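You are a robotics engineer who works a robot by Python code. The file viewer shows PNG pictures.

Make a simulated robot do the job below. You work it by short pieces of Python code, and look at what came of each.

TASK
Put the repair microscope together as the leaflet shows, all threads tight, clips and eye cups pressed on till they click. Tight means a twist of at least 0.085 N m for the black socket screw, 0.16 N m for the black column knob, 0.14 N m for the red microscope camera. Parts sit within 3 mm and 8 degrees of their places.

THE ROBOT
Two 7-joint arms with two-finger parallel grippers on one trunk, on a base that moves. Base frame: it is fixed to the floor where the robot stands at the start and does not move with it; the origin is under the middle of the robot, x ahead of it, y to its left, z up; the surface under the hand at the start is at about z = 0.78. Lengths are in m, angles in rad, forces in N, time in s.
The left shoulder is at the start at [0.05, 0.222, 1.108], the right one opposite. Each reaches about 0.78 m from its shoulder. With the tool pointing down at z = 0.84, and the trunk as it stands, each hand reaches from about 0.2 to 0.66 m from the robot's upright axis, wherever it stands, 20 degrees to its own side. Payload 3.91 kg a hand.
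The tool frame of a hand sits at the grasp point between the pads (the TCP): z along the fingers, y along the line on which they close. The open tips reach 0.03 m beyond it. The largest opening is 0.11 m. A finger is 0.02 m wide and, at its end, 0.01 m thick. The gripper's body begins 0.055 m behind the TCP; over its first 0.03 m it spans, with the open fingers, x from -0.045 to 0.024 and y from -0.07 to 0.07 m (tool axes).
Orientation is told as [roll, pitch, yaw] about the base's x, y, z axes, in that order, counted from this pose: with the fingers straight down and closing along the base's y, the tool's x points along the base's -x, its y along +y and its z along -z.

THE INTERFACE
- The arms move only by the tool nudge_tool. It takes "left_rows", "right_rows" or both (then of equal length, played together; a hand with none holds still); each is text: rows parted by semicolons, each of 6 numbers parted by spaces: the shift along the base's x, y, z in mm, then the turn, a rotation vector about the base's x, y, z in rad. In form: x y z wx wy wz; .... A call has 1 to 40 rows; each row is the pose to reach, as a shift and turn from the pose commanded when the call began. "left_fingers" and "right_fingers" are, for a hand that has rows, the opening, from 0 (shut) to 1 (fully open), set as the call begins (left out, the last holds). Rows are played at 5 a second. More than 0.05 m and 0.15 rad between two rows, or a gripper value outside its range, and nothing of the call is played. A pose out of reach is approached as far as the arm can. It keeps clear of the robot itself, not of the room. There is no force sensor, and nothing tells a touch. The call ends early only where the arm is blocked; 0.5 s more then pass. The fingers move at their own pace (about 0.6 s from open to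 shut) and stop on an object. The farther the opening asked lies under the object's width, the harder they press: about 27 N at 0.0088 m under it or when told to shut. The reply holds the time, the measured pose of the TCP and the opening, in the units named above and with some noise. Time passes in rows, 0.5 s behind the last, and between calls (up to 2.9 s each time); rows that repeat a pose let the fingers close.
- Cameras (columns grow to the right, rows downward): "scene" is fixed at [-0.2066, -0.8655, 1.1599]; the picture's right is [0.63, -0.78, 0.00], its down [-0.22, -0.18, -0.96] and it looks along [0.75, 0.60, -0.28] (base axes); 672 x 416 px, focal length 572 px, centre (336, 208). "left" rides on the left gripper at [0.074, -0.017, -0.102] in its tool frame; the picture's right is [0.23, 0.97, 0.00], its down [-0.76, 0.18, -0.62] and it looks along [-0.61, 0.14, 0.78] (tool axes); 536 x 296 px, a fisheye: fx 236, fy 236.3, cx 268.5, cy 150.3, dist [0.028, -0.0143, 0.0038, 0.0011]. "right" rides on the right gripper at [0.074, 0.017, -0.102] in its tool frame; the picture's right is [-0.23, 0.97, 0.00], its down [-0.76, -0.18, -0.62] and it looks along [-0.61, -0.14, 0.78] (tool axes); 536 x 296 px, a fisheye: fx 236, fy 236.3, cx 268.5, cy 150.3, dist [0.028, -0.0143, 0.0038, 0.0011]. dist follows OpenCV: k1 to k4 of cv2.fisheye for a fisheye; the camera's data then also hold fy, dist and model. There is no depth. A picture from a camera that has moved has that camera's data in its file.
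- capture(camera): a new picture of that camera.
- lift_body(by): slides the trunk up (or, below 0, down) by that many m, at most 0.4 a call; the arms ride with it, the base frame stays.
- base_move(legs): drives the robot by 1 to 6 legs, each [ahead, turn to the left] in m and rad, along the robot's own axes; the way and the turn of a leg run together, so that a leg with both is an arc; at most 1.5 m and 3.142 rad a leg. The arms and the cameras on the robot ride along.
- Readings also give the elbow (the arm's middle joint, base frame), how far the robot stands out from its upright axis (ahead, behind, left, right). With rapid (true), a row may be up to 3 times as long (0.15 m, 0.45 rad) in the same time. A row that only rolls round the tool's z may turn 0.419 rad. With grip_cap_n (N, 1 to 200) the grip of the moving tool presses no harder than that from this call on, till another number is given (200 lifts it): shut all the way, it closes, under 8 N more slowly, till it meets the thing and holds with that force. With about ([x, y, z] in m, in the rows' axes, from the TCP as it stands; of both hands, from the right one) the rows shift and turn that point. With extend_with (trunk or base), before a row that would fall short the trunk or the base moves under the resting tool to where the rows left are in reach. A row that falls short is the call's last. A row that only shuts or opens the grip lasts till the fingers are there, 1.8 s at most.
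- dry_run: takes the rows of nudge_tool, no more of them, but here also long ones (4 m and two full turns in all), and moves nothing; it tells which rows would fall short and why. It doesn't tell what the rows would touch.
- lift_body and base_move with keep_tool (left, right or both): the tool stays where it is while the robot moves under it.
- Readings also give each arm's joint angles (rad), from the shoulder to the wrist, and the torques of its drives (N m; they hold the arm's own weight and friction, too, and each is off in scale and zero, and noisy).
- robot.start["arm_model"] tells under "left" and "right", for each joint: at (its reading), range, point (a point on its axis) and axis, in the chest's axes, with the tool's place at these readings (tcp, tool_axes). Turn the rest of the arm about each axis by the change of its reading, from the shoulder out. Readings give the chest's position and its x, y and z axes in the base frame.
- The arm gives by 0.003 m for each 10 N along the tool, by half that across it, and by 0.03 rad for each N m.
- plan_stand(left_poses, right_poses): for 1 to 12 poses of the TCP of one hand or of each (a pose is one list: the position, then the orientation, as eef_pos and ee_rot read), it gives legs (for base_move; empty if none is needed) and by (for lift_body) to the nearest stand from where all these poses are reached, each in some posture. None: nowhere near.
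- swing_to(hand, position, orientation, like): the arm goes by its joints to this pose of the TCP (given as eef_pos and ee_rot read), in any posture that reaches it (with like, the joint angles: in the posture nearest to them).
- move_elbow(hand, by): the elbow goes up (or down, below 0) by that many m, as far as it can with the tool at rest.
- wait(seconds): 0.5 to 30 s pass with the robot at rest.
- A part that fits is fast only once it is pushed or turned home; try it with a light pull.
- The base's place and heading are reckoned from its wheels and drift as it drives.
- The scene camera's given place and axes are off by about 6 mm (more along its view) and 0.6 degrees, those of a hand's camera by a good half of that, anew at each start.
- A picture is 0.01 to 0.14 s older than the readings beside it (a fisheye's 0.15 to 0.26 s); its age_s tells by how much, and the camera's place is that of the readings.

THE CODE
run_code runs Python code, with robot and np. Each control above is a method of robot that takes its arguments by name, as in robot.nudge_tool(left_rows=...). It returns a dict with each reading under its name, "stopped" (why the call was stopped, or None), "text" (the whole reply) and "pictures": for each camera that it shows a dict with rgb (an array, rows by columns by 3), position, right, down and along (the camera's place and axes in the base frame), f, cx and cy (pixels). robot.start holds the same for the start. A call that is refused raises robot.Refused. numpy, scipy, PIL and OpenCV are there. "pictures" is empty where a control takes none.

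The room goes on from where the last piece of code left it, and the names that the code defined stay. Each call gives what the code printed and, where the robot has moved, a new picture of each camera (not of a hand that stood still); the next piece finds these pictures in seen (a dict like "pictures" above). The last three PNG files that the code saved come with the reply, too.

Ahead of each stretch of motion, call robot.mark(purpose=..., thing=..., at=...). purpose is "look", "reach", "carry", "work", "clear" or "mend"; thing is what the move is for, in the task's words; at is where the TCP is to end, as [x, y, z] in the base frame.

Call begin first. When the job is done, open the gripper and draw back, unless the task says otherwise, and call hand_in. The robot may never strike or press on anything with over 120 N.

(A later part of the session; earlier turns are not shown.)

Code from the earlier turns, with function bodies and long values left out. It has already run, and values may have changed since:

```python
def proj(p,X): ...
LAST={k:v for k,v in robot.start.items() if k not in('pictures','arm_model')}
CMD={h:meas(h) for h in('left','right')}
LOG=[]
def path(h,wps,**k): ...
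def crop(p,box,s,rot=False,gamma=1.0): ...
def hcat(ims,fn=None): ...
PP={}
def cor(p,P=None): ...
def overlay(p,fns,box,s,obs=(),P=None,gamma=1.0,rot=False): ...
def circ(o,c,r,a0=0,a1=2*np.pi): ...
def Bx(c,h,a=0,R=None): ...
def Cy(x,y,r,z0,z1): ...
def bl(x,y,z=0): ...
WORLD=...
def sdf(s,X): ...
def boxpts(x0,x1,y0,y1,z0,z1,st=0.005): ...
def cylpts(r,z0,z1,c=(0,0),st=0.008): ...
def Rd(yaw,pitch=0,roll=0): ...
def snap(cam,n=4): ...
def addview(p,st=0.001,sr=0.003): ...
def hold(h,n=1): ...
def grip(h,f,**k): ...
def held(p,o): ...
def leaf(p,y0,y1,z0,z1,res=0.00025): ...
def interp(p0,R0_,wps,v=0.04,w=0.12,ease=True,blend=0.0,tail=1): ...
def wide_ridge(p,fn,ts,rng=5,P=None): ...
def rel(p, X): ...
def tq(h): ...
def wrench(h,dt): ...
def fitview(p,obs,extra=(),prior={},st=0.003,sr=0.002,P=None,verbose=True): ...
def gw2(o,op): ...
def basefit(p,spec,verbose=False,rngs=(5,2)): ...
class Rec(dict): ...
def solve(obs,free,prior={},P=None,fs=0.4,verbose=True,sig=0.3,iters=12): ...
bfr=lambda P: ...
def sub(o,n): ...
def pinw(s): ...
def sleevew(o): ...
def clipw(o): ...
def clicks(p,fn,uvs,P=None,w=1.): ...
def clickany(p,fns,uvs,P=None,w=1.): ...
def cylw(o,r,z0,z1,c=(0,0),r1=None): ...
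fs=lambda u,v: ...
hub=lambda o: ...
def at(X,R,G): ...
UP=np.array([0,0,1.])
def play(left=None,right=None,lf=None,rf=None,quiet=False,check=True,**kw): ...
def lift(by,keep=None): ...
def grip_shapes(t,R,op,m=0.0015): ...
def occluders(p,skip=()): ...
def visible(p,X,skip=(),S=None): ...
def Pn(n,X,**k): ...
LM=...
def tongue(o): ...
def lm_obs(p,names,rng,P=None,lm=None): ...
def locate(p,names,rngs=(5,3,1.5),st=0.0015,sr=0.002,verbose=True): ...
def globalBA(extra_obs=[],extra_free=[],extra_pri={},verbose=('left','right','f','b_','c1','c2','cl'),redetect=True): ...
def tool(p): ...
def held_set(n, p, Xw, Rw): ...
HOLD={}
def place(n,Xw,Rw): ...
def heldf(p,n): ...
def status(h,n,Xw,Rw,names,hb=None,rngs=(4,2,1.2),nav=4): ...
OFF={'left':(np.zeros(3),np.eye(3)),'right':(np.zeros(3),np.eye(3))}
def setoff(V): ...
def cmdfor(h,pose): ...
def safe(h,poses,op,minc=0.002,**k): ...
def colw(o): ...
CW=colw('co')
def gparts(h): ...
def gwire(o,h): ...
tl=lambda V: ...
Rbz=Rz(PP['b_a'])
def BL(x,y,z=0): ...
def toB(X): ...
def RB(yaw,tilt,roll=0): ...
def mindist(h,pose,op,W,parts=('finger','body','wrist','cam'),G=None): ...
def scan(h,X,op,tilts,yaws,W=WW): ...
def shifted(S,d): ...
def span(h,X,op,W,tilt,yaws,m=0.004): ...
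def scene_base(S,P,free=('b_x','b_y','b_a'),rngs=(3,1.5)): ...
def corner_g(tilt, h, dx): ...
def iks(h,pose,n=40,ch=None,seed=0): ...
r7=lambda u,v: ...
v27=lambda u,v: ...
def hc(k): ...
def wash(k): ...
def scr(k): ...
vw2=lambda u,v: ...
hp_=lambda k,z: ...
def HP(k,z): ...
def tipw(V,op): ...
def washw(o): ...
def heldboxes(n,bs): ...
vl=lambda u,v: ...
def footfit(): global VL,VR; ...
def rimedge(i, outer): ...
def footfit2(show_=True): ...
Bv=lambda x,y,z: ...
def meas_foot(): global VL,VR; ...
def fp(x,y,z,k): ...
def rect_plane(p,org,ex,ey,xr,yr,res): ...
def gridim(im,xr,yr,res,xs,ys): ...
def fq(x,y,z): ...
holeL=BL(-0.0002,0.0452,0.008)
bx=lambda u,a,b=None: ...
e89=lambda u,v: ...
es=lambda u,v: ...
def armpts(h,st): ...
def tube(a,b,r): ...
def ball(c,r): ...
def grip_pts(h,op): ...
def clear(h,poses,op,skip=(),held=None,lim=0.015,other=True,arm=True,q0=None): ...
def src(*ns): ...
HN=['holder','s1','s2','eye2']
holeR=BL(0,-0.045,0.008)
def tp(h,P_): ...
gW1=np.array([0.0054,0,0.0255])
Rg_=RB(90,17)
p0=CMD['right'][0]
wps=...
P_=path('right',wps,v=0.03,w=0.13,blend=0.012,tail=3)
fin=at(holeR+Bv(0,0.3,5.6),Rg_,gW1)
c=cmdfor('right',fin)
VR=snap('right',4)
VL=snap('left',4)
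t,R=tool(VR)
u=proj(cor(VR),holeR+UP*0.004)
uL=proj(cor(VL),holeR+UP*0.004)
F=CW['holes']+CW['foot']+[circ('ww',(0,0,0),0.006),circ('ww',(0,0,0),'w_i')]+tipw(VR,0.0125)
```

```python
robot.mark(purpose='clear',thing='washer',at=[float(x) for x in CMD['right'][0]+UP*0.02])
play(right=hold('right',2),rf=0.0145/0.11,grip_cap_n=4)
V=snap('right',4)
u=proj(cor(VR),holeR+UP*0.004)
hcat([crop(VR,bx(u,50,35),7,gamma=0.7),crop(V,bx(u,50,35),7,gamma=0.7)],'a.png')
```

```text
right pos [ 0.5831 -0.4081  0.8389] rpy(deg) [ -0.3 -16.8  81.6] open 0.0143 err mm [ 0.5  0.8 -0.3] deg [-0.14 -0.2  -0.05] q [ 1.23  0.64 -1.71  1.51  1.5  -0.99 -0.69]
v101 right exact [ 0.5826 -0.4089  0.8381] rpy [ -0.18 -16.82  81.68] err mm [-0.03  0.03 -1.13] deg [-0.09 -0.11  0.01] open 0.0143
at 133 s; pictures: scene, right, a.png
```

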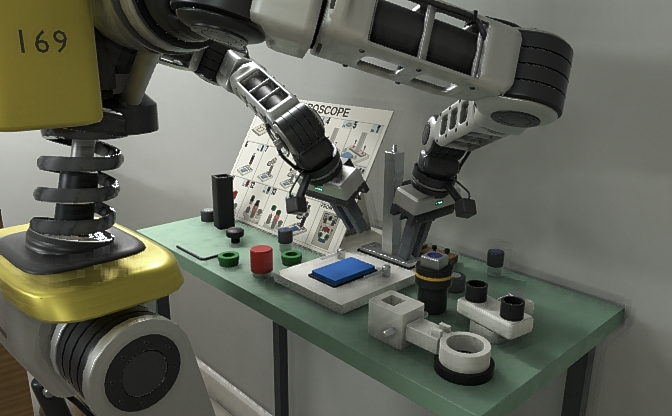

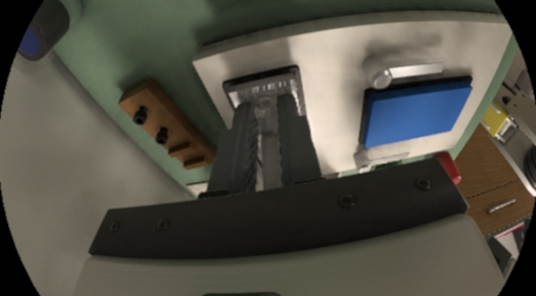

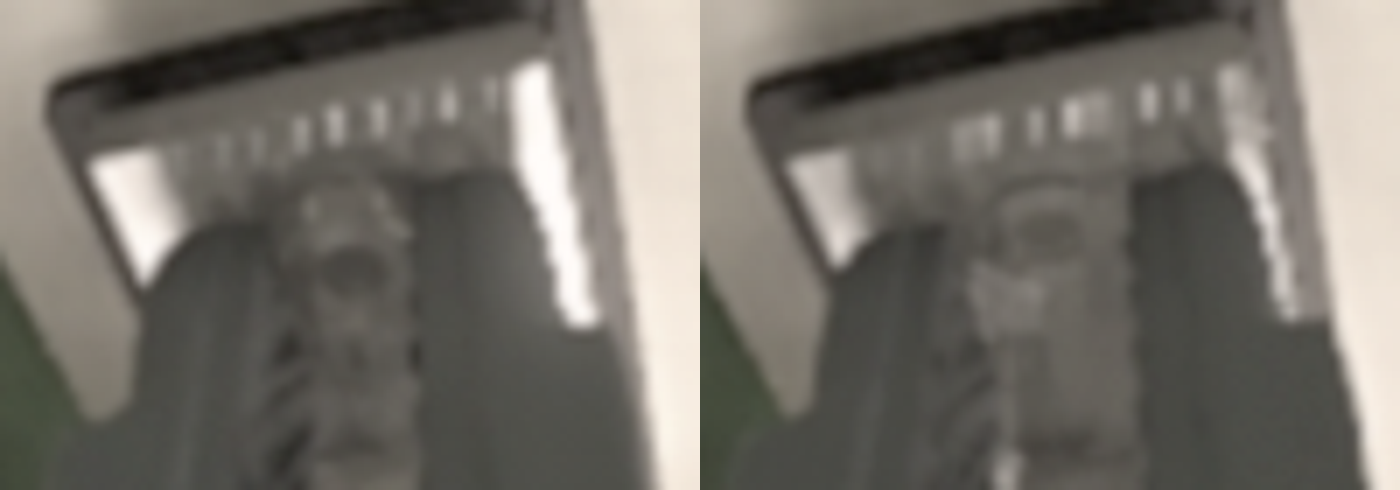

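```python
WORLD['washR']=[Cy(holeR[0],holeR[1],0.006,0.8055,0.8071)]
def scan2(h,X,op,tilts,yaws,skip=()):
    G=grip_pts(h,op)
    W=[s for n,ss in WORLD.items() if n not in skip+('column','washL','washR') for s in ss]+WORLD['column'][1:]
    print('     ',' '.join('%4d'%y for y in yaws))
    for tl_ in tilts:
        g=corner_g(abs(tl_),0.004,0.004)*[np.sign(tl_),1,1]
        print('%4d:'%tl_,' '.join('%4d'%min(99,1000*min(mindist(h,at(X,RB(y,tl_),g),op,W,G=G,parts=('body','wrist','cam')),0.003+mindist(h,at(X,RB(y,tl_),g),op,W,G=G,parts=('finger',)))) for y in yaws))
XR=holeR+UP*0.006;XL=holeL+UP*0.006
print('right hole');scan2('right',XR,0.016,[15,18,20,22,25,28,30],range(-20,200,10))
print('left hole, right hand');scan2('right',XL,0.016,[20,25,30,35,40,45],range(-90,70,10))
print('left hole, left hand');scan2('left',XL,0.016,[20,25,30,35,40,45],range(-90,70,10))
print('left hole, flipped');scan2('left',XL,0.016,[-35,-40,-45,-50,-55,-60,-65],range(90,250,10))
print('left hole, flipped R');scan2('right',XL,0.016,[-35,-40,-45,-50,-55,-60,-65],range(90,250,10))
```

```text
right hole
       -20  -10    0   10   20   30   40   50   60   70   80   90  100  110  120  130  140  150  160  170  180  190
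  15:  -10  -10  -10  -11   -5    0    0    0    0    1    4    7    4    1    0    0    0    0   -4  -10  -10  -11
  18:  -10  -11  -10   -6    0    3    3    3    4    6   10   12   10    6    4    3    3    3    0   -6  -10  -11
  20:  -10  -11  -10   -4    1    5    5    6    7   10   13   13   13   10    7    6    5    5    1   -3  -10  -11
  22:  -10  -11   -8   -1    4    7    7    8   10   13   13   13   13   13   10    8    7    7    4    0   -7  -11
  25:  -10  -11   -3    2    8   10   11   13   13   13   13   13   13   13   13   13   11   10    9    2   -2  -10
  28:  -10   -6    1    7   11   12   12    8    8    8    9   13   13   13   13   13   13   12    5   -2   -5   -9
  30:   -9   -4    4   10   13   13   10    3    3    3    7   13   13   13   13   13   13    9    0   -5   -8  -12
left hole, right hand
       -90  -80  -70  -60  -50  -40  -30  -20  -10    0   10   20   30   40   50   60
  20:   -2   -2   -2   -2   -2   -2   -2   -2   -4  -11  -11  -10  -11  -11  -10  -10
  25:   -2   -2   -2   -2   -2   -2   -2    0    2   -3  -11  -10  -11  -11  -11  -10
  30:   -2   -2   -2   -2   -2   -2   -2    6   10    4   -4   -9  -10  -11  -10  -11
  35:   -2   -2   -2   -2   -2   -2    2   10   13   10    2   -4  -10  -11  -10  -11
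  40:  -12  -12   -2   -2   -2   -2    5    9   13   12    8    1   -3   -9  -10  -11
  45:  -25  -25   -4   -2   -2    0    4    9   13   12   10    6    1   -3   -7  -11
left hole, left hand
       -90  -80  -70  -60  -50  -40  -30  -20  -10    0   10   20   30   40   50   60
  20:   -2   -2   -2   -2   -2   -2   -2   -2   -4  -11  -11  -10  -11  -11  -10  -10
  25:   -2   -2   -2   -2   -2   -2   -2    0    2   -3  -11  -10  -11  -11  -11  -10
  30:   -2   -2   -2   -2   -2   -2   -2    6   10    4   -4   -9  -10  -11  -10  -11
  35:   -2   -2   -2   -2   -2   -2    2   10   13   10    2   -4  -10  -11  -10  -11
  40:  -12   -2   -2   -2   -2   -2    5    9   13   12    8    1   -3   -9  -10  -11
  45:  -16   -2   -2   -2   -2    0    4    9   13   12   10    6    1   -3   -7  -11
left hole, flipped
        90  100  110  120  130  140  150  160  170  180  190  200  210  220  230  240
 -35:   -2   -2   -2   -2   -2   -2    2   10   13   12    2   -4  -10  -11  -10   -9
 -40:   -2   -2   -2   -2   -2   -2    5    9   13   12   10    1   -3   -9  -10  -10
 -45:   -2   -2   -2   -2   -2    0    4    9   13   12   10    6    1   -3   -7  -10
 -50:   -3   -3   -2   -2   -1    1    4    8   13   12   10    6    2    0   -4   -8
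 -55:  -10  -10   -2   -2   -2    1    3    8   13   13   10    6    2    0   -4   -8
 -60:  -18  -18   -7   -7   -2    0    2    8   12   12   10    6    2    0   -4   -8
 -65:  -26  -19  -14  -14   -2    0    1    5    4    4    4    6    2    0   -4   -8
left hole, flipped R
        90  100  110  120  130  140  150  160  170  180  190  200  210  220  230  240
 -35:   -2   -2   -2   -2   -2   -2   -5   -5   -3   -2   -3   -6  -10  -11  -10   -9
 -40:   -2   -2   -2   -2   -2   -2    5    0   -1   -2   -3   -5   -8  -11  -10  -10
 -45:   -2   -2   -2   -2   -2    0    4    9    8    2   -4   -5   -7  -10   -9  -10
 -50:   -3   -3   -2   -2   -1    1    4    8   13   12   10    3   -4   -8  -10   -9
 -55:  -10  -10   -2   -2   -2    1    3    8   13   13   10    6    2   -1   -4   -8
 -60:  -18  -18   -7   -7   -2    0    2    8   12   12   10    6    2    0   -4   -8
 -65:  -26  -19  -14  -14   -2    0    1    5    4    4    4    6    2    0   -4   -8
at 133 s; pictures: none, as the robot has not moved
```

```python
gS=corner_g(25,0.005,0.005);Xs2=HP('s2','h_sz-s_h/2');Rs=RB(90,25);fin=at(Xs2,Rs,gS);print(Xs2,toB(Xs2),gS,fin[0])
setoff(VR)
p0,R_=CMD['right']
wps=[(p0+UP*0.016,R_),cmdfor('right',(fin[0]+UP*0.024+Bv(-15,0,0),fin[1])),cmdfor('right',(fin[0]+UP*0.012,fin[1]))]
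P_=path('right',wps,v=0.022,w=0.1,blend=0.008,tail=3)
safe('right',tp('right',P_)[2:],0.0145,skip=('washR',),minc=0.003)
clear('right',[fin],0.0145)
robot.mark(purpose='reach',thing='black socket screw',at=[float(x) for x in fin[0]])
play(right=P_)
VR=snap('right',4);VL=snap('left',6)
locate(VR,HN+['base','rimo']);setoff(VR);t,R=tool(VR);print('head in tool',np.round((Xs2-t)@R*1000,1),'hand-goal',np.round((t-fin[0])@Rbz*1000,1))
u=proj(cor(VR),Xs2)
Pn('ss',HP('s2','h_sz'))
hcat([crop(VR,bx(u,50,35),7,gamma=0.6),overlay(VR,cylw('ss','s_r','-s_h',0)+tipw(VR,0.0158),bx(u,50,35),7,gamma=0.6)],'a.png')
locate(VL,['base','rimo','mat','fk2','eye2','cup2']);uL=proj(cor(VL),holeR)
Pn('wr',holeR+UP*0.0016)
hcat([crop(VL,bx(uL,18,14),20),overlay(VL,[circ('wr',(0,0,0),0.006),circ('wr',(0,0,0),0.0032)],bx(uL,18,14),20)],'b.png')
```

```text
[ 0.6682 -0.43    0.8012] [ 0.0897 -0.0547  0.0037] [0.0034 0.     0.0271] [ 0.667  -0.4384  0.8271]
right 8 rows; near: finger-s2 5.7@4, body-wall 6.8@4 | ik err 0.0000 margin 0.85 q_end [ 1.06  0.48 -1.29  0.99  1.58 -1.16 -1.17]
right 1 rows; near: finger-s2 2.6@0, finger-holder 4.7@0, body-wall 6.8@0, finger-s1 8.7@0 | ik err 0.0000 margin 0.87 q_end [ 1.14  0.47 -1.51  0.95  1.76 -1.05 -1.21]
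right pos [ 0.6671 -0.4368  0.8429] rpy(deg) [ -1.2 -25.2  81.7] open 0.0143 err mm [-1.2  1.5  1.9] deg [-0.05 -0.98 -0.31] q [ 1.17  0.5  -1.52  1.01  1.76 -1.04 -1.17]
v102 right exact [ 0.6672 -0.4373  0.8422] rpy [ -1.31 -25.14  81.79] err mm [-1.1   0.97  1.16] deg [-0.07 -1.07 -0.27] open 0.0143
v103 left exact [ 0.5282 -0.3163  0.8777] rpy [  0.11 -34.87  -8.55] err mm [-1.37  2.22  1.52] deg [-0.01 -0.16  0.39] open 0.0146
n 165 mad px 0.36 v102_tx=-1.7(0.1) v102_rx=2.6(1.0) v102_ty=-0.5(0.1) v102_ry=3.2(0.7) v102_tz=-0.6(0.2) v102_rz=-0.7(0.6)
head in tool [10.1 -1.  40.1] hand-goal [-1.7  0.4 14.6]
n 172 mad px 0.19 v103_tx=-0.3(0.1) v103_rx=1.6(0.7) v103_ty=-2.1(0.2) v103_ry=-2.3(0.9) v103_tz=-0.4(0.1) v103_rz=-0.2(0.7)
at 135 s; pictures: scene, right, a.png, b.png
```

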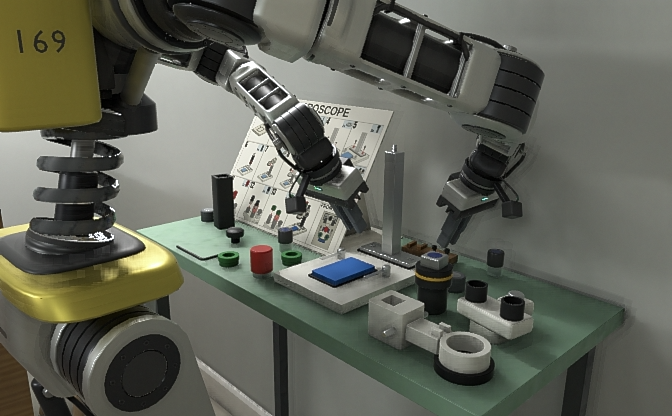

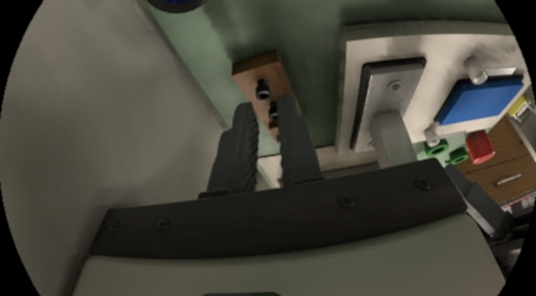

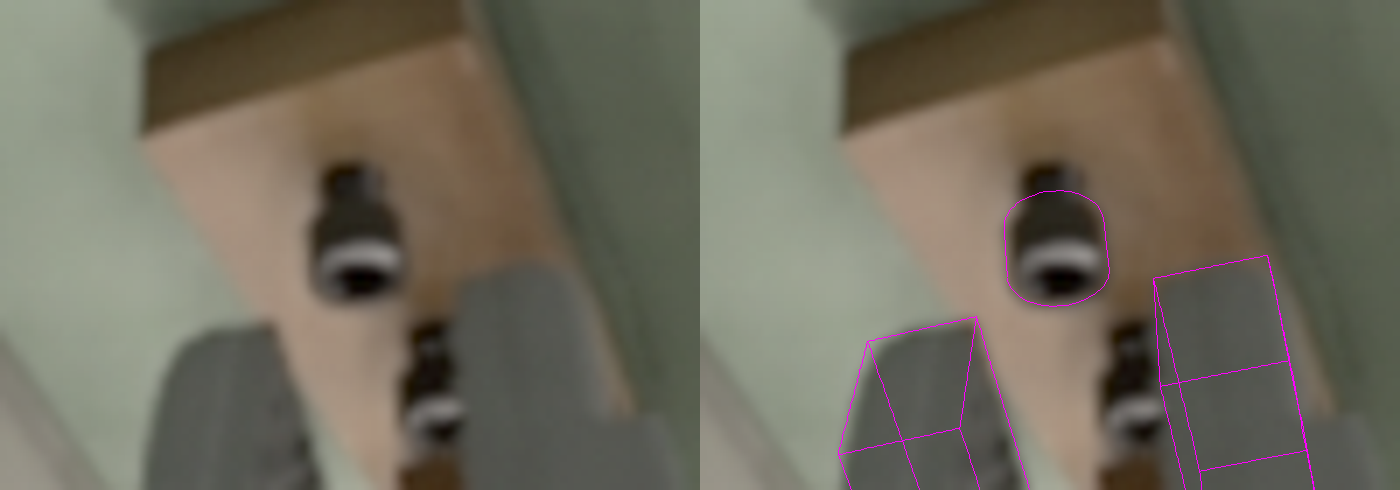

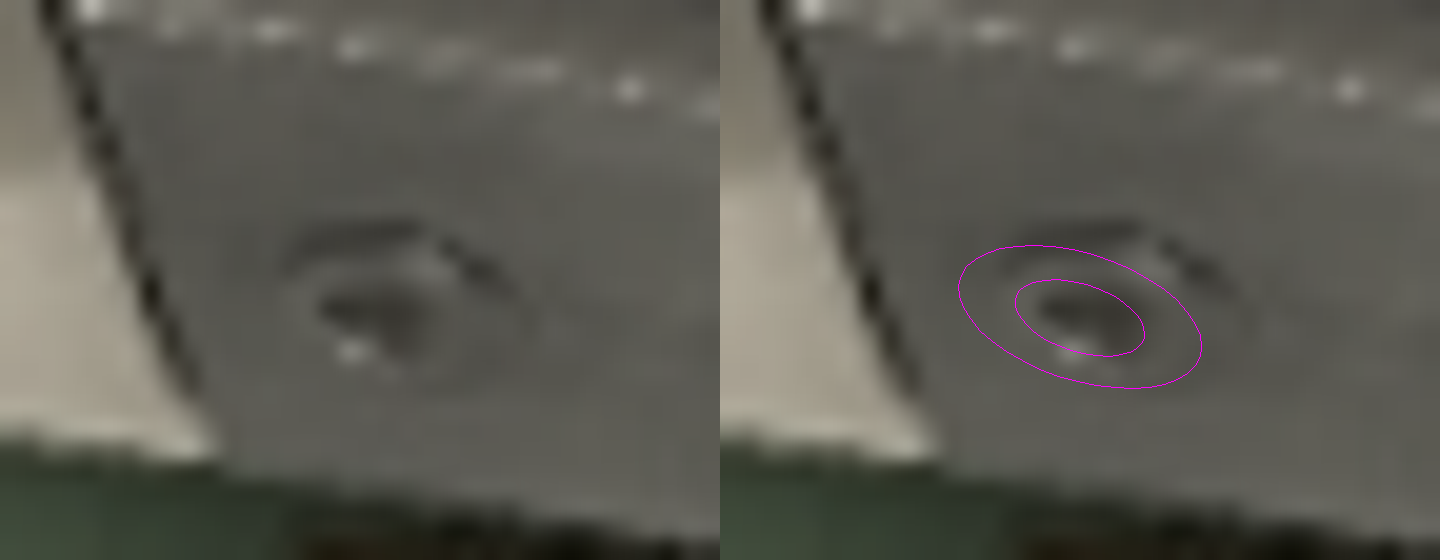

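```python
for r in LOG[-4:]:
    print(r['time_s'],np.round(r['right_joint torques'],2),np.round(r['right_joint angles'],2),r['chest position'],[ (k,r[k]) for k in r if k.startswith('robot x')])
print(LAST['text'])
S=snap('scene',6)
hcat([crop(S,(400,110,560,270),6)],'a.png')
hcat([crop(VR,(0,0,536,296),2.4,gamma=0.7)],'b.png')
hcat([crop(VL,(0,0,536,296),2.4,gamma=0.7)],'c.png')
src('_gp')
```

```text
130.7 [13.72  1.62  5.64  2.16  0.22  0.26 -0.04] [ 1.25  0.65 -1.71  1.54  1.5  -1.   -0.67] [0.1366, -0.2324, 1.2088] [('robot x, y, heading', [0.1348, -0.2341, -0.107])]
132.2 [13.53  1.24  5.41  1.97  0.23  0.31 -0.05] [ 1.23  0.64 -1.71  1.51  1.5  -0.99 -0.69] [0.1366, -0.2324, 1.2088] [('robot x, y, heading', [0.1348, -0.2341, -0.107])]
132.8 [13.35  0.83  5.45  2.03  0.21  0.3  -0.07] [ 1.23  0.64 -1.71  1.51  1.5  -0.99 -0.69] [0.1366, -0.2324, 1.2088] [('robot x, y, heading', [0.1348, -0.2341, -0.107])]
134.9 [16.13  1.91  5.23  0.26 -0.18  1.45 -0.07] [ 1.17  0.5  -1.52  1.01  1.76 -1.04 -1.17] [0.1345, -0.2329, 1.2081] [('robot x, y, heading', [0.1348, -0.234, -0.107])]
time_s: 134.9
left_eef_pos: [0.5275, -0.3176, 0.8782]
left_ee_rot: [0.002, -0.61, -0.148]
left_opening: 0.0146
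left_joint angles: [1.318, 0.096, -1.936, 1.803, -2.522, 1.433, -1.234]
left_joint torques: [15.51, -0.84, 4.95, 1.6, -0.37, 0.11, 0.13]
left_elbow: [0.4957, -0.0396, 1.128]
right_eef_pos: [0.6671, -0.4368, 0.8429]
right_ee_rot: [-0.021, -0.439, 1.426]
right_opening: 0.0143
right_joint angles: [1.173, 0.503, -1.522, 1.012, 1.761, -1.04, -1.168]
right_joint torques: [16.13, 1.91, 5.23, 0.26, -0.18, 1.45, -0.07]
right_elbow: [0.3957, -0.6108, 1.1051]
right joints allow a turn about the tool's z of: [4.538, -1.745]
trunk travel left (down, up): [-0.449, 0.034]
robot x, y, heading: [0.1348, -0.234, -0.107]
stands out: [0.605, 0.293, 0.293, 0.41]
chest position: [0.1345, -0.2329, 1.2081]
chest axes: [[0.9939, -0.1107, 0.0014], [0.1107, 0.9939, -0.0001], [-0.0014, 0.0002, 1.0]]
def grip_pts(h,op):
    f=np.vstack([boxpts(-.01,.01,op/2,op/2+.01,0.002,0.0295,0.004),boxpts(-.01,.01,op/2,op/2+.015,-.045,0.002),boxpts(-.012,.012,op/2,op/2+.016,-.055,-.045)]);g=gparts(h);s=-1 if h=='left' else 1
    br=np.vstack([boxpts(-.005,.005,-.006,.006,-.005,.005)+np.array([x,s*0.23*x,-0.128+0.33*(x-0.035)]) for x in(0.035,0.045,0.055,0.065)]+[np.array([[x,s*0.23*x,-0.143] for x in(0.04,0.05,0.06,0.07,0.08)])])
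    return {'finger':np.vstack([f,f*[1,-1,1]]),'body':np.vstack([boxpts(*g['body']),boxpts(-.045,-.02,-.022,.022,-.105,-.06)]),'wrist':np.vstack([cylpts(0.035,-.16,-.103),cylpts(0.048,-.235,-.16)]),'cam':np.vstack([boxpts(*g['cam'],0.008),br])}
at 135 s; pictures: a.png, b.png, c.png
```

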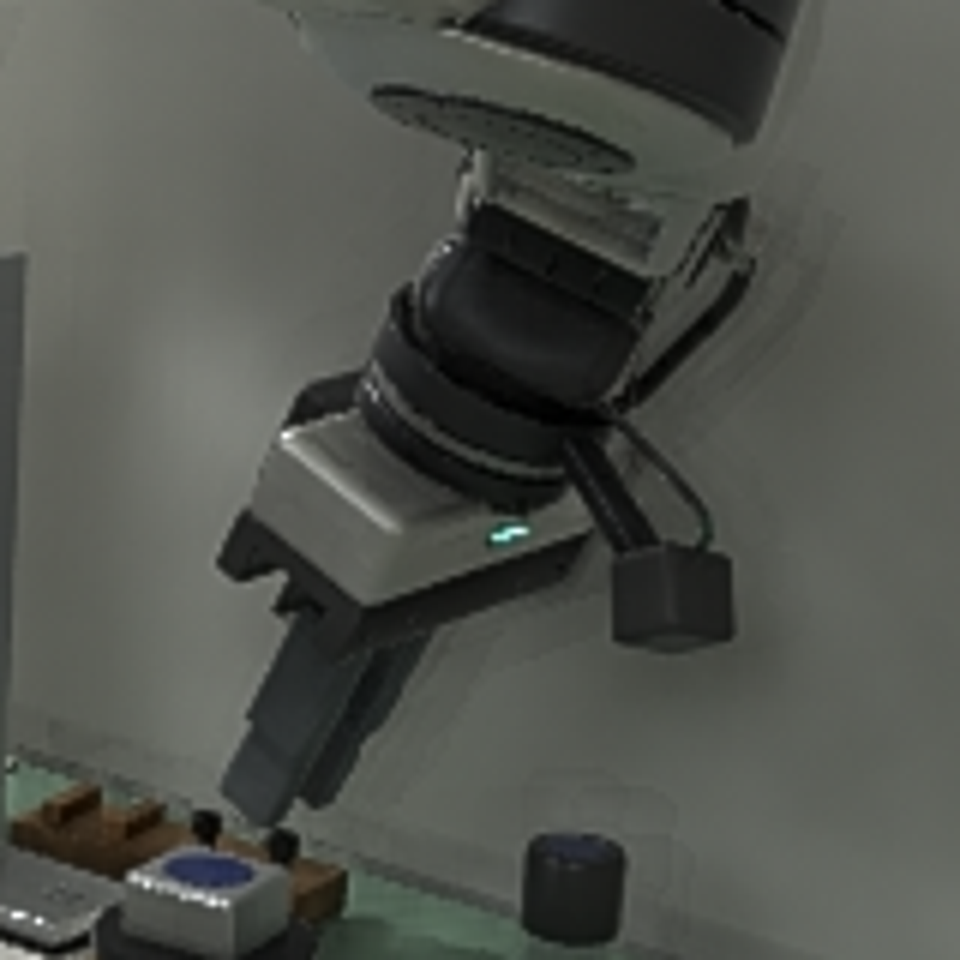

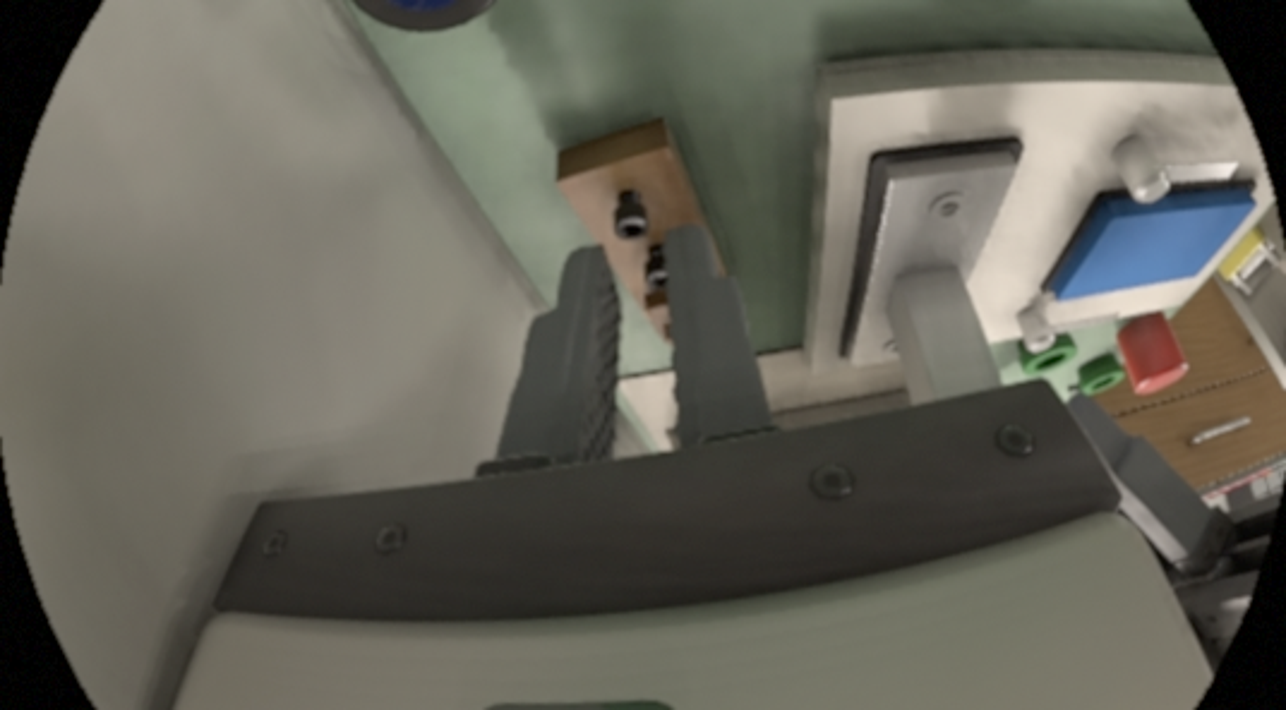

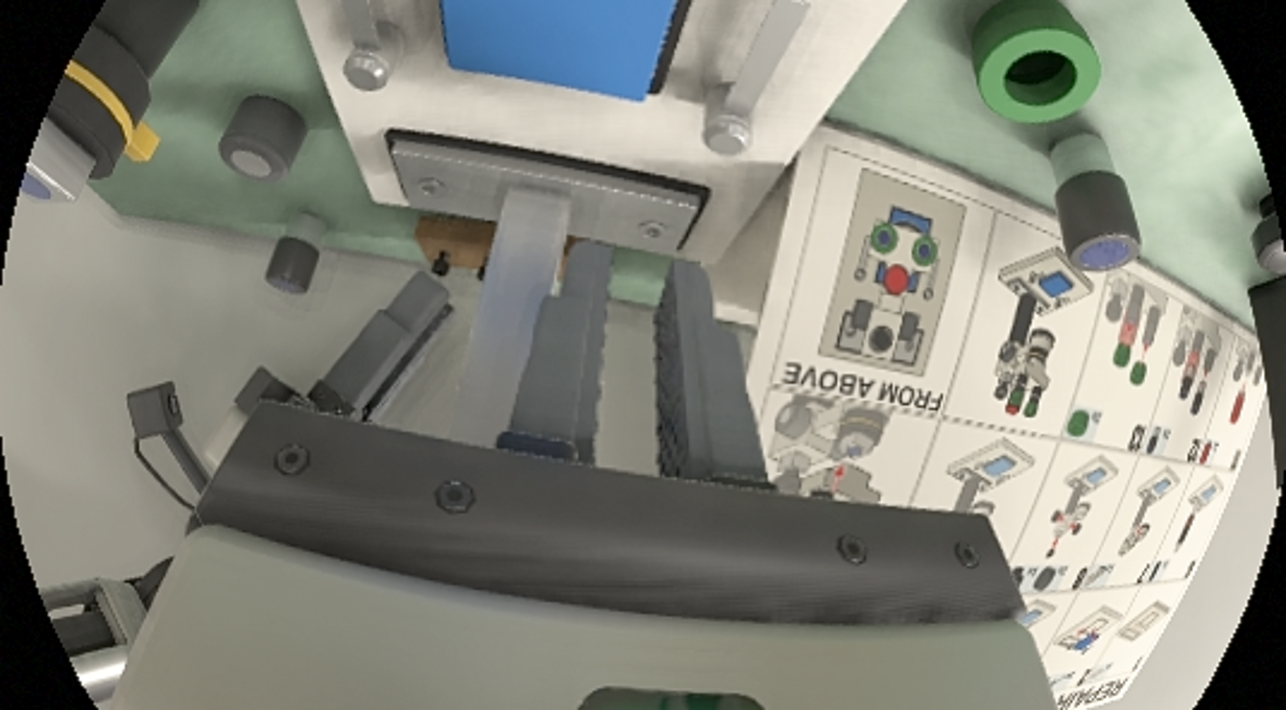

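```python
WORLD['wall']=[Bx(BL(0.145+0.05,0,0.3),(0.05,1,1),PP['b_a'])]
OFF['right']=(np.array([-0.0015,-0.0003,-0.0014]),OFF['right'][1]@np.eye(3));OFF['right']=(OFF['right'][0],np.eye(3))
Rs=RB(58,25);fin=at(Xs2,Rs,gS)
p0,R_=CMD['right']
wps=[cmdfor('right',at(Xs2+Bv(-5,0,14),RB(78,25),gS)),cmdfor('right',(fin[0]+UP*0.008,fin[1]))]
P_=path('right',wps,v=0.012,w=0.1,blend=0.003,tail=3)
safe('right',tp('right',P_)[1:],0.0145,minc=0.002)
clear('right',[fin],0.0145)
robot.mark(purpose='mend',thing='black socket screw',at=[float(x) for x in fin[0]+UP*0.008])
play(right=P_);print(tq('right'),LAST['chest position'])
VR=snap('right',4)
locate(VR,HN+['base','rimo']);setoff(VR);t,R=tool(VR);print('head in tool',np.round((Xs2-t)@R*1000,1),'hand-goal',np.round((t-fin[0])@Rbz*1000,1))
u=proj(cor(VR),Xs2)
hcat([crop(VR,bx(u,50,35),7,gamma=0.6),overlay(VR,cylw('ss','s_r','-s_h',0)+tipw(VR,0.0158),bx(u,50,35),7,gamma=0.6)],'a.png')
```

```text
right 10 rows; near: body-wall 1.7@0, finger-s2 3.2@6, finger-s1 8.8@6, finger-holder 12.7@6 | ik err 0.0000 margin 0.94 q_end [ 1.    0.58 -1.32  1.27  1.3  -0.95 -0.37]
Traceback (most recent call last):
  File "code121", line 7, in <module>
    safe('right',tp('right',P_)[1:],0.0145,minc=0.002)
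    ~~~~^^^^^^^^^^^^^^^^^^^^^^^^^^^^^^^^^^^^^^^^^^^^^^
  File "code56", line 12, in safe
    if a.strip() and float(a.split()[-1].split('@')[0])<minc*1000:raise RuntimeError('too near: '+a)
                                                                  ^^^^^^^^^^^^^^^^^^^^^^^^^^^^^^^^^^
RuntimeError: too near: body-wall 1.7@0
at 135 s; pictures: none, as the robot has not moved
```

```python
clear('right',[fin],0.0145)
robot.mark(purpose='mend',thing='black socket screw',at=[float(x) for x in fin[0]+UP*0.008])
play(right=P_);print(tq('right'),LAST['chest position'])
VR=snap('right',4)
locate(VR,HN+['base','rimo']);setoff(VR);t,R=tool(VR);print('head in tool',np.round((Xs2-t)@R*1000,1),'hand-goal',np.round((t-fin[0])@Rbz*1000,1))
u=proj(cor(VR),Xs2)
hcat([crop(VR,bx(u,50,35),7,gamma=0.6),overlay(VR,cylw('ss','s_r','-s_h',0)+tipw(VR,0.0158),bx(u,50,35),7,gamma=0.6)],'a.png')
```

```text
right 1 rows; near: finger-s2 2.6@0, finger-s1 2.7@0, finger-holder 4.7@0, body-wall 10.5@0 | ik err 0.0000 margin 0.97 q_end [ 1.15  0.59 -1.6   1.25  1.47 -0.8  -0.35]
right pos [ 0.6647 -0.435   0.8365] rpy(deg) [  0.1 -25.2  49.5] open 0.0143 err mm [ 0.4  1.1 -0. ] deg [ 0.19 -0.1  -0.02] q [ 1.22  0.6  -1.67  1.28  1.51 -0.78 -0.33]
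[14.65  1.46  5.65  1.4   0.19  0.47 -0.11] [0.1363, -0.2324, 1.207]
v105 right exact [ 0.6634 -0.4344  0.8366] rpy [  0.04 -25.26  49.65] err mm [-0.85  1.75  0.08] deg [ 0.22 -0.14  0.12] open 0.0143
n 178 mad px 0.32 v105_tx=-0.2(0.1) v105_rx=-0.5(0.8) v105_ty=-2.3(0.1) v105_ry=4.2(1.0) v105_tz=-1.0(0.1) v105_rz=-1.9(0.6)
head in tool [ 6.7  0.4 34.4] hand-goal [ 0.4 -0.4  8.1]
at 137 s; pictures: scene, right, a.png
```

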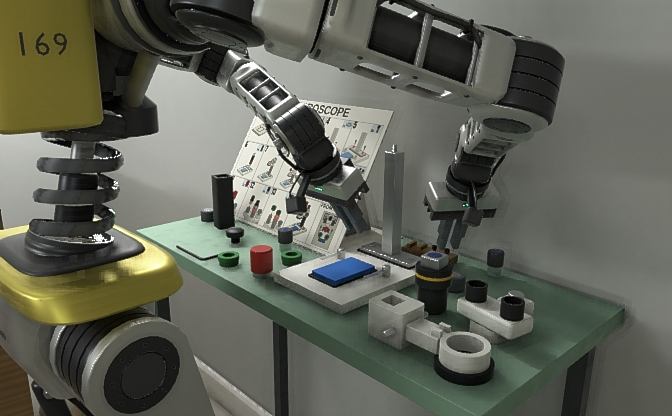

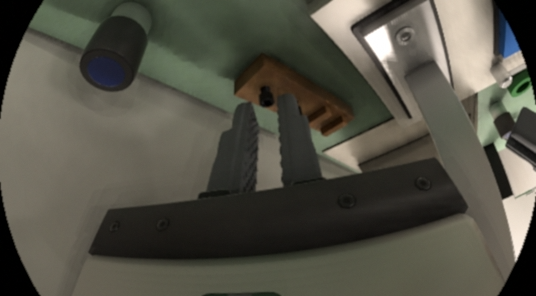

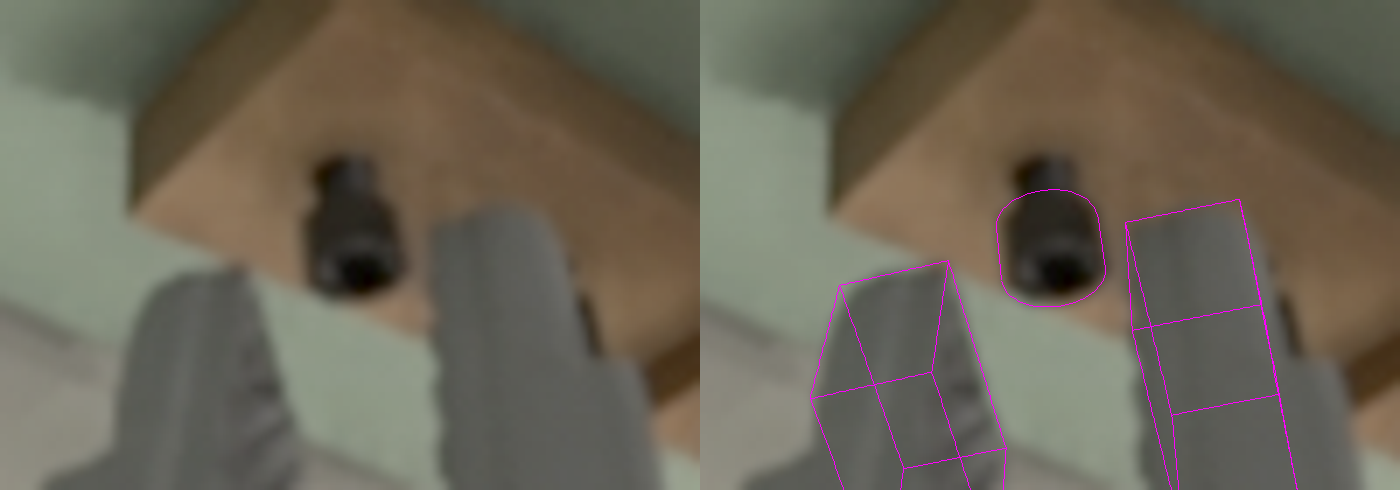

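```python
robot.mark(purpose='reach',thing='black socket screw',at=[float(x) for x in fin[0]])
c=cmdfor('right',fin)
play(right=path('right',[c],v=0.006,tail=2))
V=snap('right',3);locate(V,['holder','eye2','base','rimo']);t,R=tool(V);e=(Xs2-t)@R-gS;print('head in tool - goal',np.round(e*1000,1))
u=proj(cor(V),Xs2)
ims=[overlay(V,cylw('ss','s_r','-s_h',0)+tipw(V,0.0158),bx(u,50,35),7,gamma=0.6)]
if abs(e[1])<0.0013 and abs(e[2])<0.0015 and abs(e[0])<0.002:
    play(right=hold('right',1),rf=0,grip_cap_n=20)
    V2=snap('right',4);locate(V2,['holder','eye2','base','rimo']);t,R=tool(V2);print(np.round((Xs2-t)@R*1000,1),tq('right'))
    ims.append(overlay(V2,cylw('ss','s_r','-s_h',0)+tipw(V2,0.0098),bx(u,50,35),7,gamma=0.6))
    hcat([crop(V,bx(u,50,35),7,gamma=0.6),crop(V2,bx(u,50,35),7,gamma=0.6)],'b.png')
hcat(ims,'a.png')
```

```text
right pos [ 0.6642 -0.4357  0.8289] rpy(deg) [  0.1 -25.2  49.5] open 0.0143 err mm [0.2 0.  0.4] deg [ 0.38 -0.   -0.01] q [ 1.2   0.59 -1.67  1.26  1.51 -0.77 -0.34]
v106 right exact [ 0.663  -0.4358  0.828 ] rpy [  0.15 -25.16  49.45] err mm [-1.01 -0.09 -0.46] deg [ 0.41  0.09 -0.01] open 0.0143
n 144 mad px 0.27 v106_tx=0.1(0.1) v106_rx=0.6(0.7) v106_ty=-1.0(0.1) v106_ry=-0.3(1.1) v106_tz=-0.7(0.1) v106_rz=2.0(0.5)
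head in tool - goal [0.2 0.1 0.2]
right pos [ 0.6637 -0.4351  0.8285] rpy(deg) [ -0.3 -25.2  49.6] open 0.0084 err mm [-0.3  0.6  0. ] deg [ 0.14 -0.2  -0.04] q [ 1.2   0.59 -1.67  1.27  1.5  -0.77 -0.33]
v107 right exact [ 0.6642 -0.4343  0.8264] rpy [ -0.26 -25.04  49.64] err mm [ 0.19  1.47 -2.08] deg [ 0.07 -0.11  0.  ] open 0.0084
n 147 mad px 0.24 v107_tx=-1.3(0.1) v107_rx=1.4(0.7) v107_ty=-2.0(0.1) v107_ry=0.8(1.1) v107_tz=0.8(0.1) v107_rz=2.4(0.5)
[ 3.7 -0.4 27. ] [14.44  1.    5.43  1.35  0.24  0.48 -0.12]
at 139 s; pictures: scene, right, b.png, a.png
```

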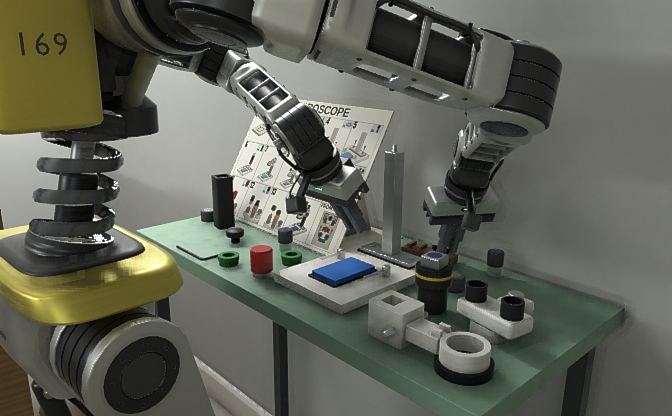

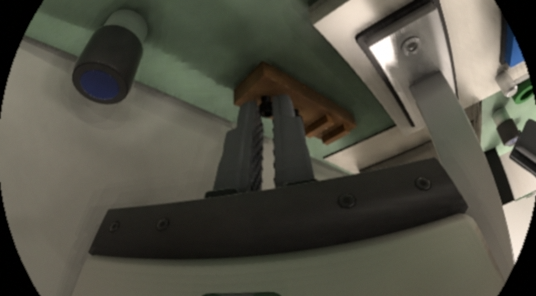

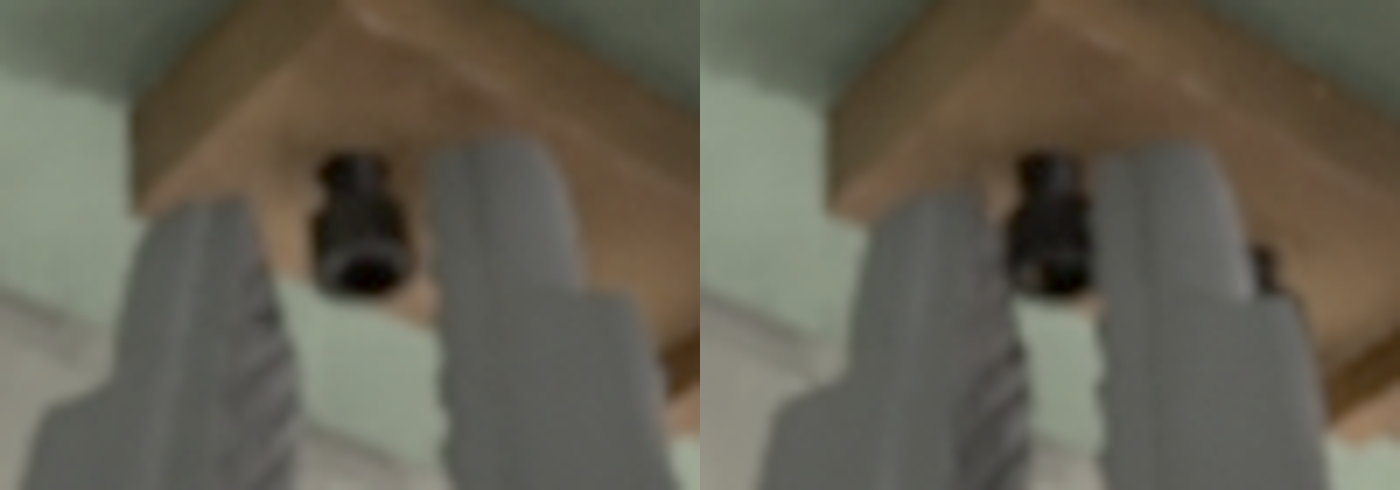

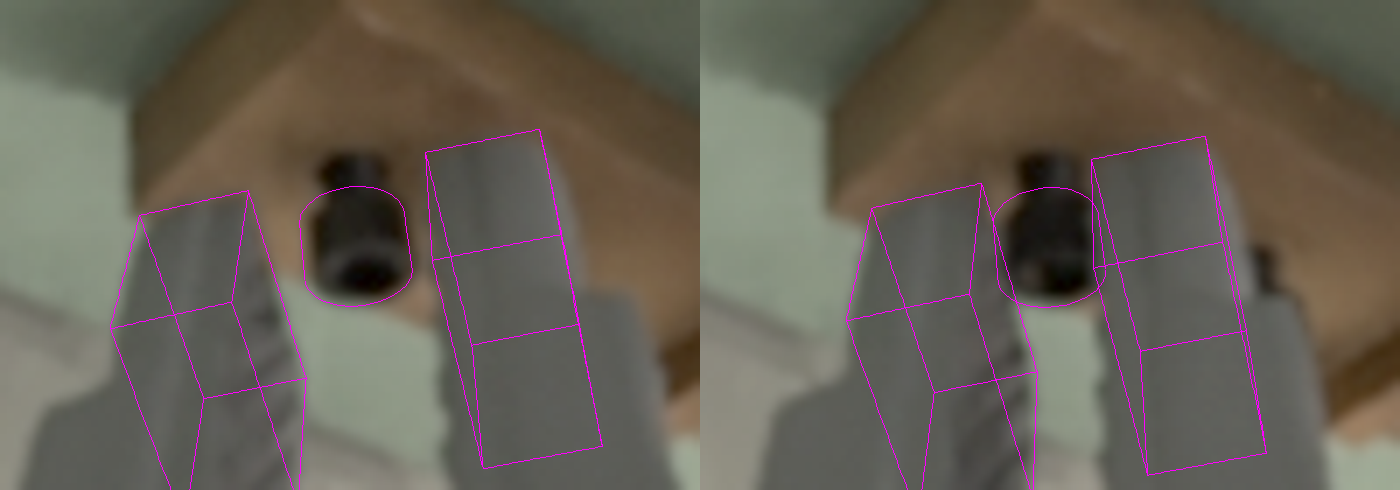

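```python
setoff(V2);WORLD.pop('s2');LM.pop('s2');HN=['holder','s1','eye2']
t,R=tool(V2);held_set('scr',V2,Xs2,np.eye(3));print(HOLD['scr'][0])
gS=np.array([0.0036,0.0,0.027])
scan2('right',XR,0.0145,[22,25],range(10,180,5))
# arm postures round the hole
for y in(150,140,120,90,60,30):
    q=clear('right',[at(holeR+UP*0.012,RB(y,25),gS)],0.0145,q0=[1.25,0.65,-1.71,1.54,1.5,-1.0,-0.67],skip=('washR',))
```

```text
[ 0.0037 -0.0004  0.027 ]
        10   15   20   25   30   35   40   45   50   55   60   65   70   75   80   85   90   95  100  105  110  115  120  125  130  135  140  145  150  155  160  165  170  175
  22:   -1    1    4    7    7    7    7    8    8    9   10   11   13   13   13   13   13   13   13   13   13   12   10    9    8    8    7    7    7    7    4    1   -2   -4
  25:    2    5    8    9   10   10   11   12   13   13   13   13   13   13   13   13   13   13   13   13   13   13   13   13   13   12   11   10   10    5    0   -4   -7   -9
right 1 rows; near: finger-column 7.0@0, body-column 10.6@0, cam-wall 11.1@0, wrist-wall 14.7@0 | ik err 0.0000 margin 0.59 q_end [ 1.22  0.43 -1.61  1.06  1.79 -1.42 -2.  ]
right 1 rows; near: finger-column 7.0@0, body-column 11.8@0 | ik err 0.0000 margin 0.66 q_end [ 1.2   0.48 -1.59  1.14  1.79 -1.35 -1.83]
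right 1 rows; near: finger-column 7.0@0 | ik err 0.0000 margin 0.82 q_end [ 1.17  0.59 -1.58  1.29  1.77 -1.19 -1.48]
right 1 rows; near: finger-column 7.0@0 | ik err 0.0000 margin 0.97 q_end [ 1.15  0.73 -1.59  1.53  1.6  -0.94 -0.84]
right 1 rows; near: finger-column 7.0@0 | ik err 0.0000 margin 0.79 q_end [ 1.15  0.79 -1.65  1.72  1.2  -0.81 -0.  ]
right 1 rows; near: body-otherhand -1.1@0, finger-column 7.0@0, body-column 10.6@0 | ik err 0.0000 margin 0.68 q_end [ 1.09  0.75 -1.63  1.83  0.8  -0.98  0.8 ]
at 139 s; pictures: none, as the robot has not moved
```

```python
Rh=RB(135,25)
p0,R_=CMD['right']
Xh=holeR+UP*0.029
wps=[(p0+UP*0.022,R_),cmdfor('right',at(Xs2+Bv(-25,-4,36),RB(66,25),gS)),cmdfor('right',at(Xh+Bv(15,-3,5),RB(110,25),gS)),cmdfor('right',at(Xh,Rh,gS))]
P_=path('right',[wps[0]],v=0.009,tail=0)
P_=P_[:-2]+interp(*P_[-3],wps,v=0.025,w=0.14,blend=0.006,tail=3)
safe('right',tp('right',P_),0.0085,minc=0.002)
robot.mark(purpose='carry',thing='black socket screw',at=[float(x) for x in at(holeR+UP*0.012,Rh,gS)[0]])
play(right=P_);print(tq('right'))
VR=snap('right',4);VL=snap('left',6)
locate(VR,['base','rimo','mat','holder','s1','fk2']);setoff(VR);t,R=tool(VR);print('head - hole',np.round((t+R@gS-holeR)@Rbz*1000,1))
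locate(VL,['base','rimo','mat','fk2','eye2','cup2'])
Pn('ss',t+R@gS+UP*0.003)
u=proj(cor(VR),holeR+UP*0.015);uL=proj(cor(VL),holeR+UP*0.015)
F=cylw('ss',0.0045,'-s_h',0)+cylw('ss',0.003,-0.022,'-s_h')+[circ('wr',(0,0,0),0.006),circ('wr',(0,0,0),0.0032)]
hcat([crop(VR,bx(u,50,35),7,gamma=0.6),overlay(VR,F+tipw(VR,0.0098),bx(u,50,35),7,gamma=0.6)],'a.png')
hcat([crop(VL,bx(uL,30,25),12),overlay(VL,F+tipw(VR,0.0098),bx(uL,30,25),12)],'b.png')
```

```text
right 18 rows; near: finger-s1 4.8@0, finger-holder 8.4@0, body-wall 10.9@0, body-column 12.6@14, finger-column 13.8@14 | ik err 0.0000 margin 0.57 q_end [ 1.11  0.52 -1.38  1.21  1.65 -1.44 -1.7 ]
right pos [ 0.5864 -0.4137  0.8631] rpy(deg) [  0.  -24.9 126.2] open 0.0084 err mm [-0.8 -0.1  1.4] deg [ 0.04 -0.14 -0.24] q [ 1.24  0.53 -1.6   1.21  1.81 -1.32 -1.72]
[14.91  0.79  5.07  1.79  0.44  0.04 -0.04]
v108 right exact [ 0.5871 -0.4134  0.8605] rpy [ -0.06 -24.9  126.2 ] err mm [-0.09  0.22 -1.28] deg [ 0.1  -0.16 -0.23] open 0.0084
v109 left exact [ 0.5287 -0.3173  0.8778] rpy [  0.11 -34.99  -8.56] err mm [-0.88  1.29  1.57] deg [-0.03 -0.29  0.38] open 0.0146
n 197 mad px 0.28 v108_tx=-1.3(0.1) v108_rx=0.5(0.9) v108_ty=-1.1(0.1) v108_ry=3.4(0.5) v108_tz=0.3(0.2) v108_rz=0.5(0.6)
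head - hole [-0.2 -0.6 29.5]
n 179 mad px 0.22 v109_tx=0.3(0.1) v109_rx=2.5(0.7) v109_ty=-1.5(0.2) v109_ry=0.5(0.8) v109_tz=-0.6(0.1) v109_rz=0.4(0.6)
at 143 s; pictures: scene, right, a.png, b.png
```

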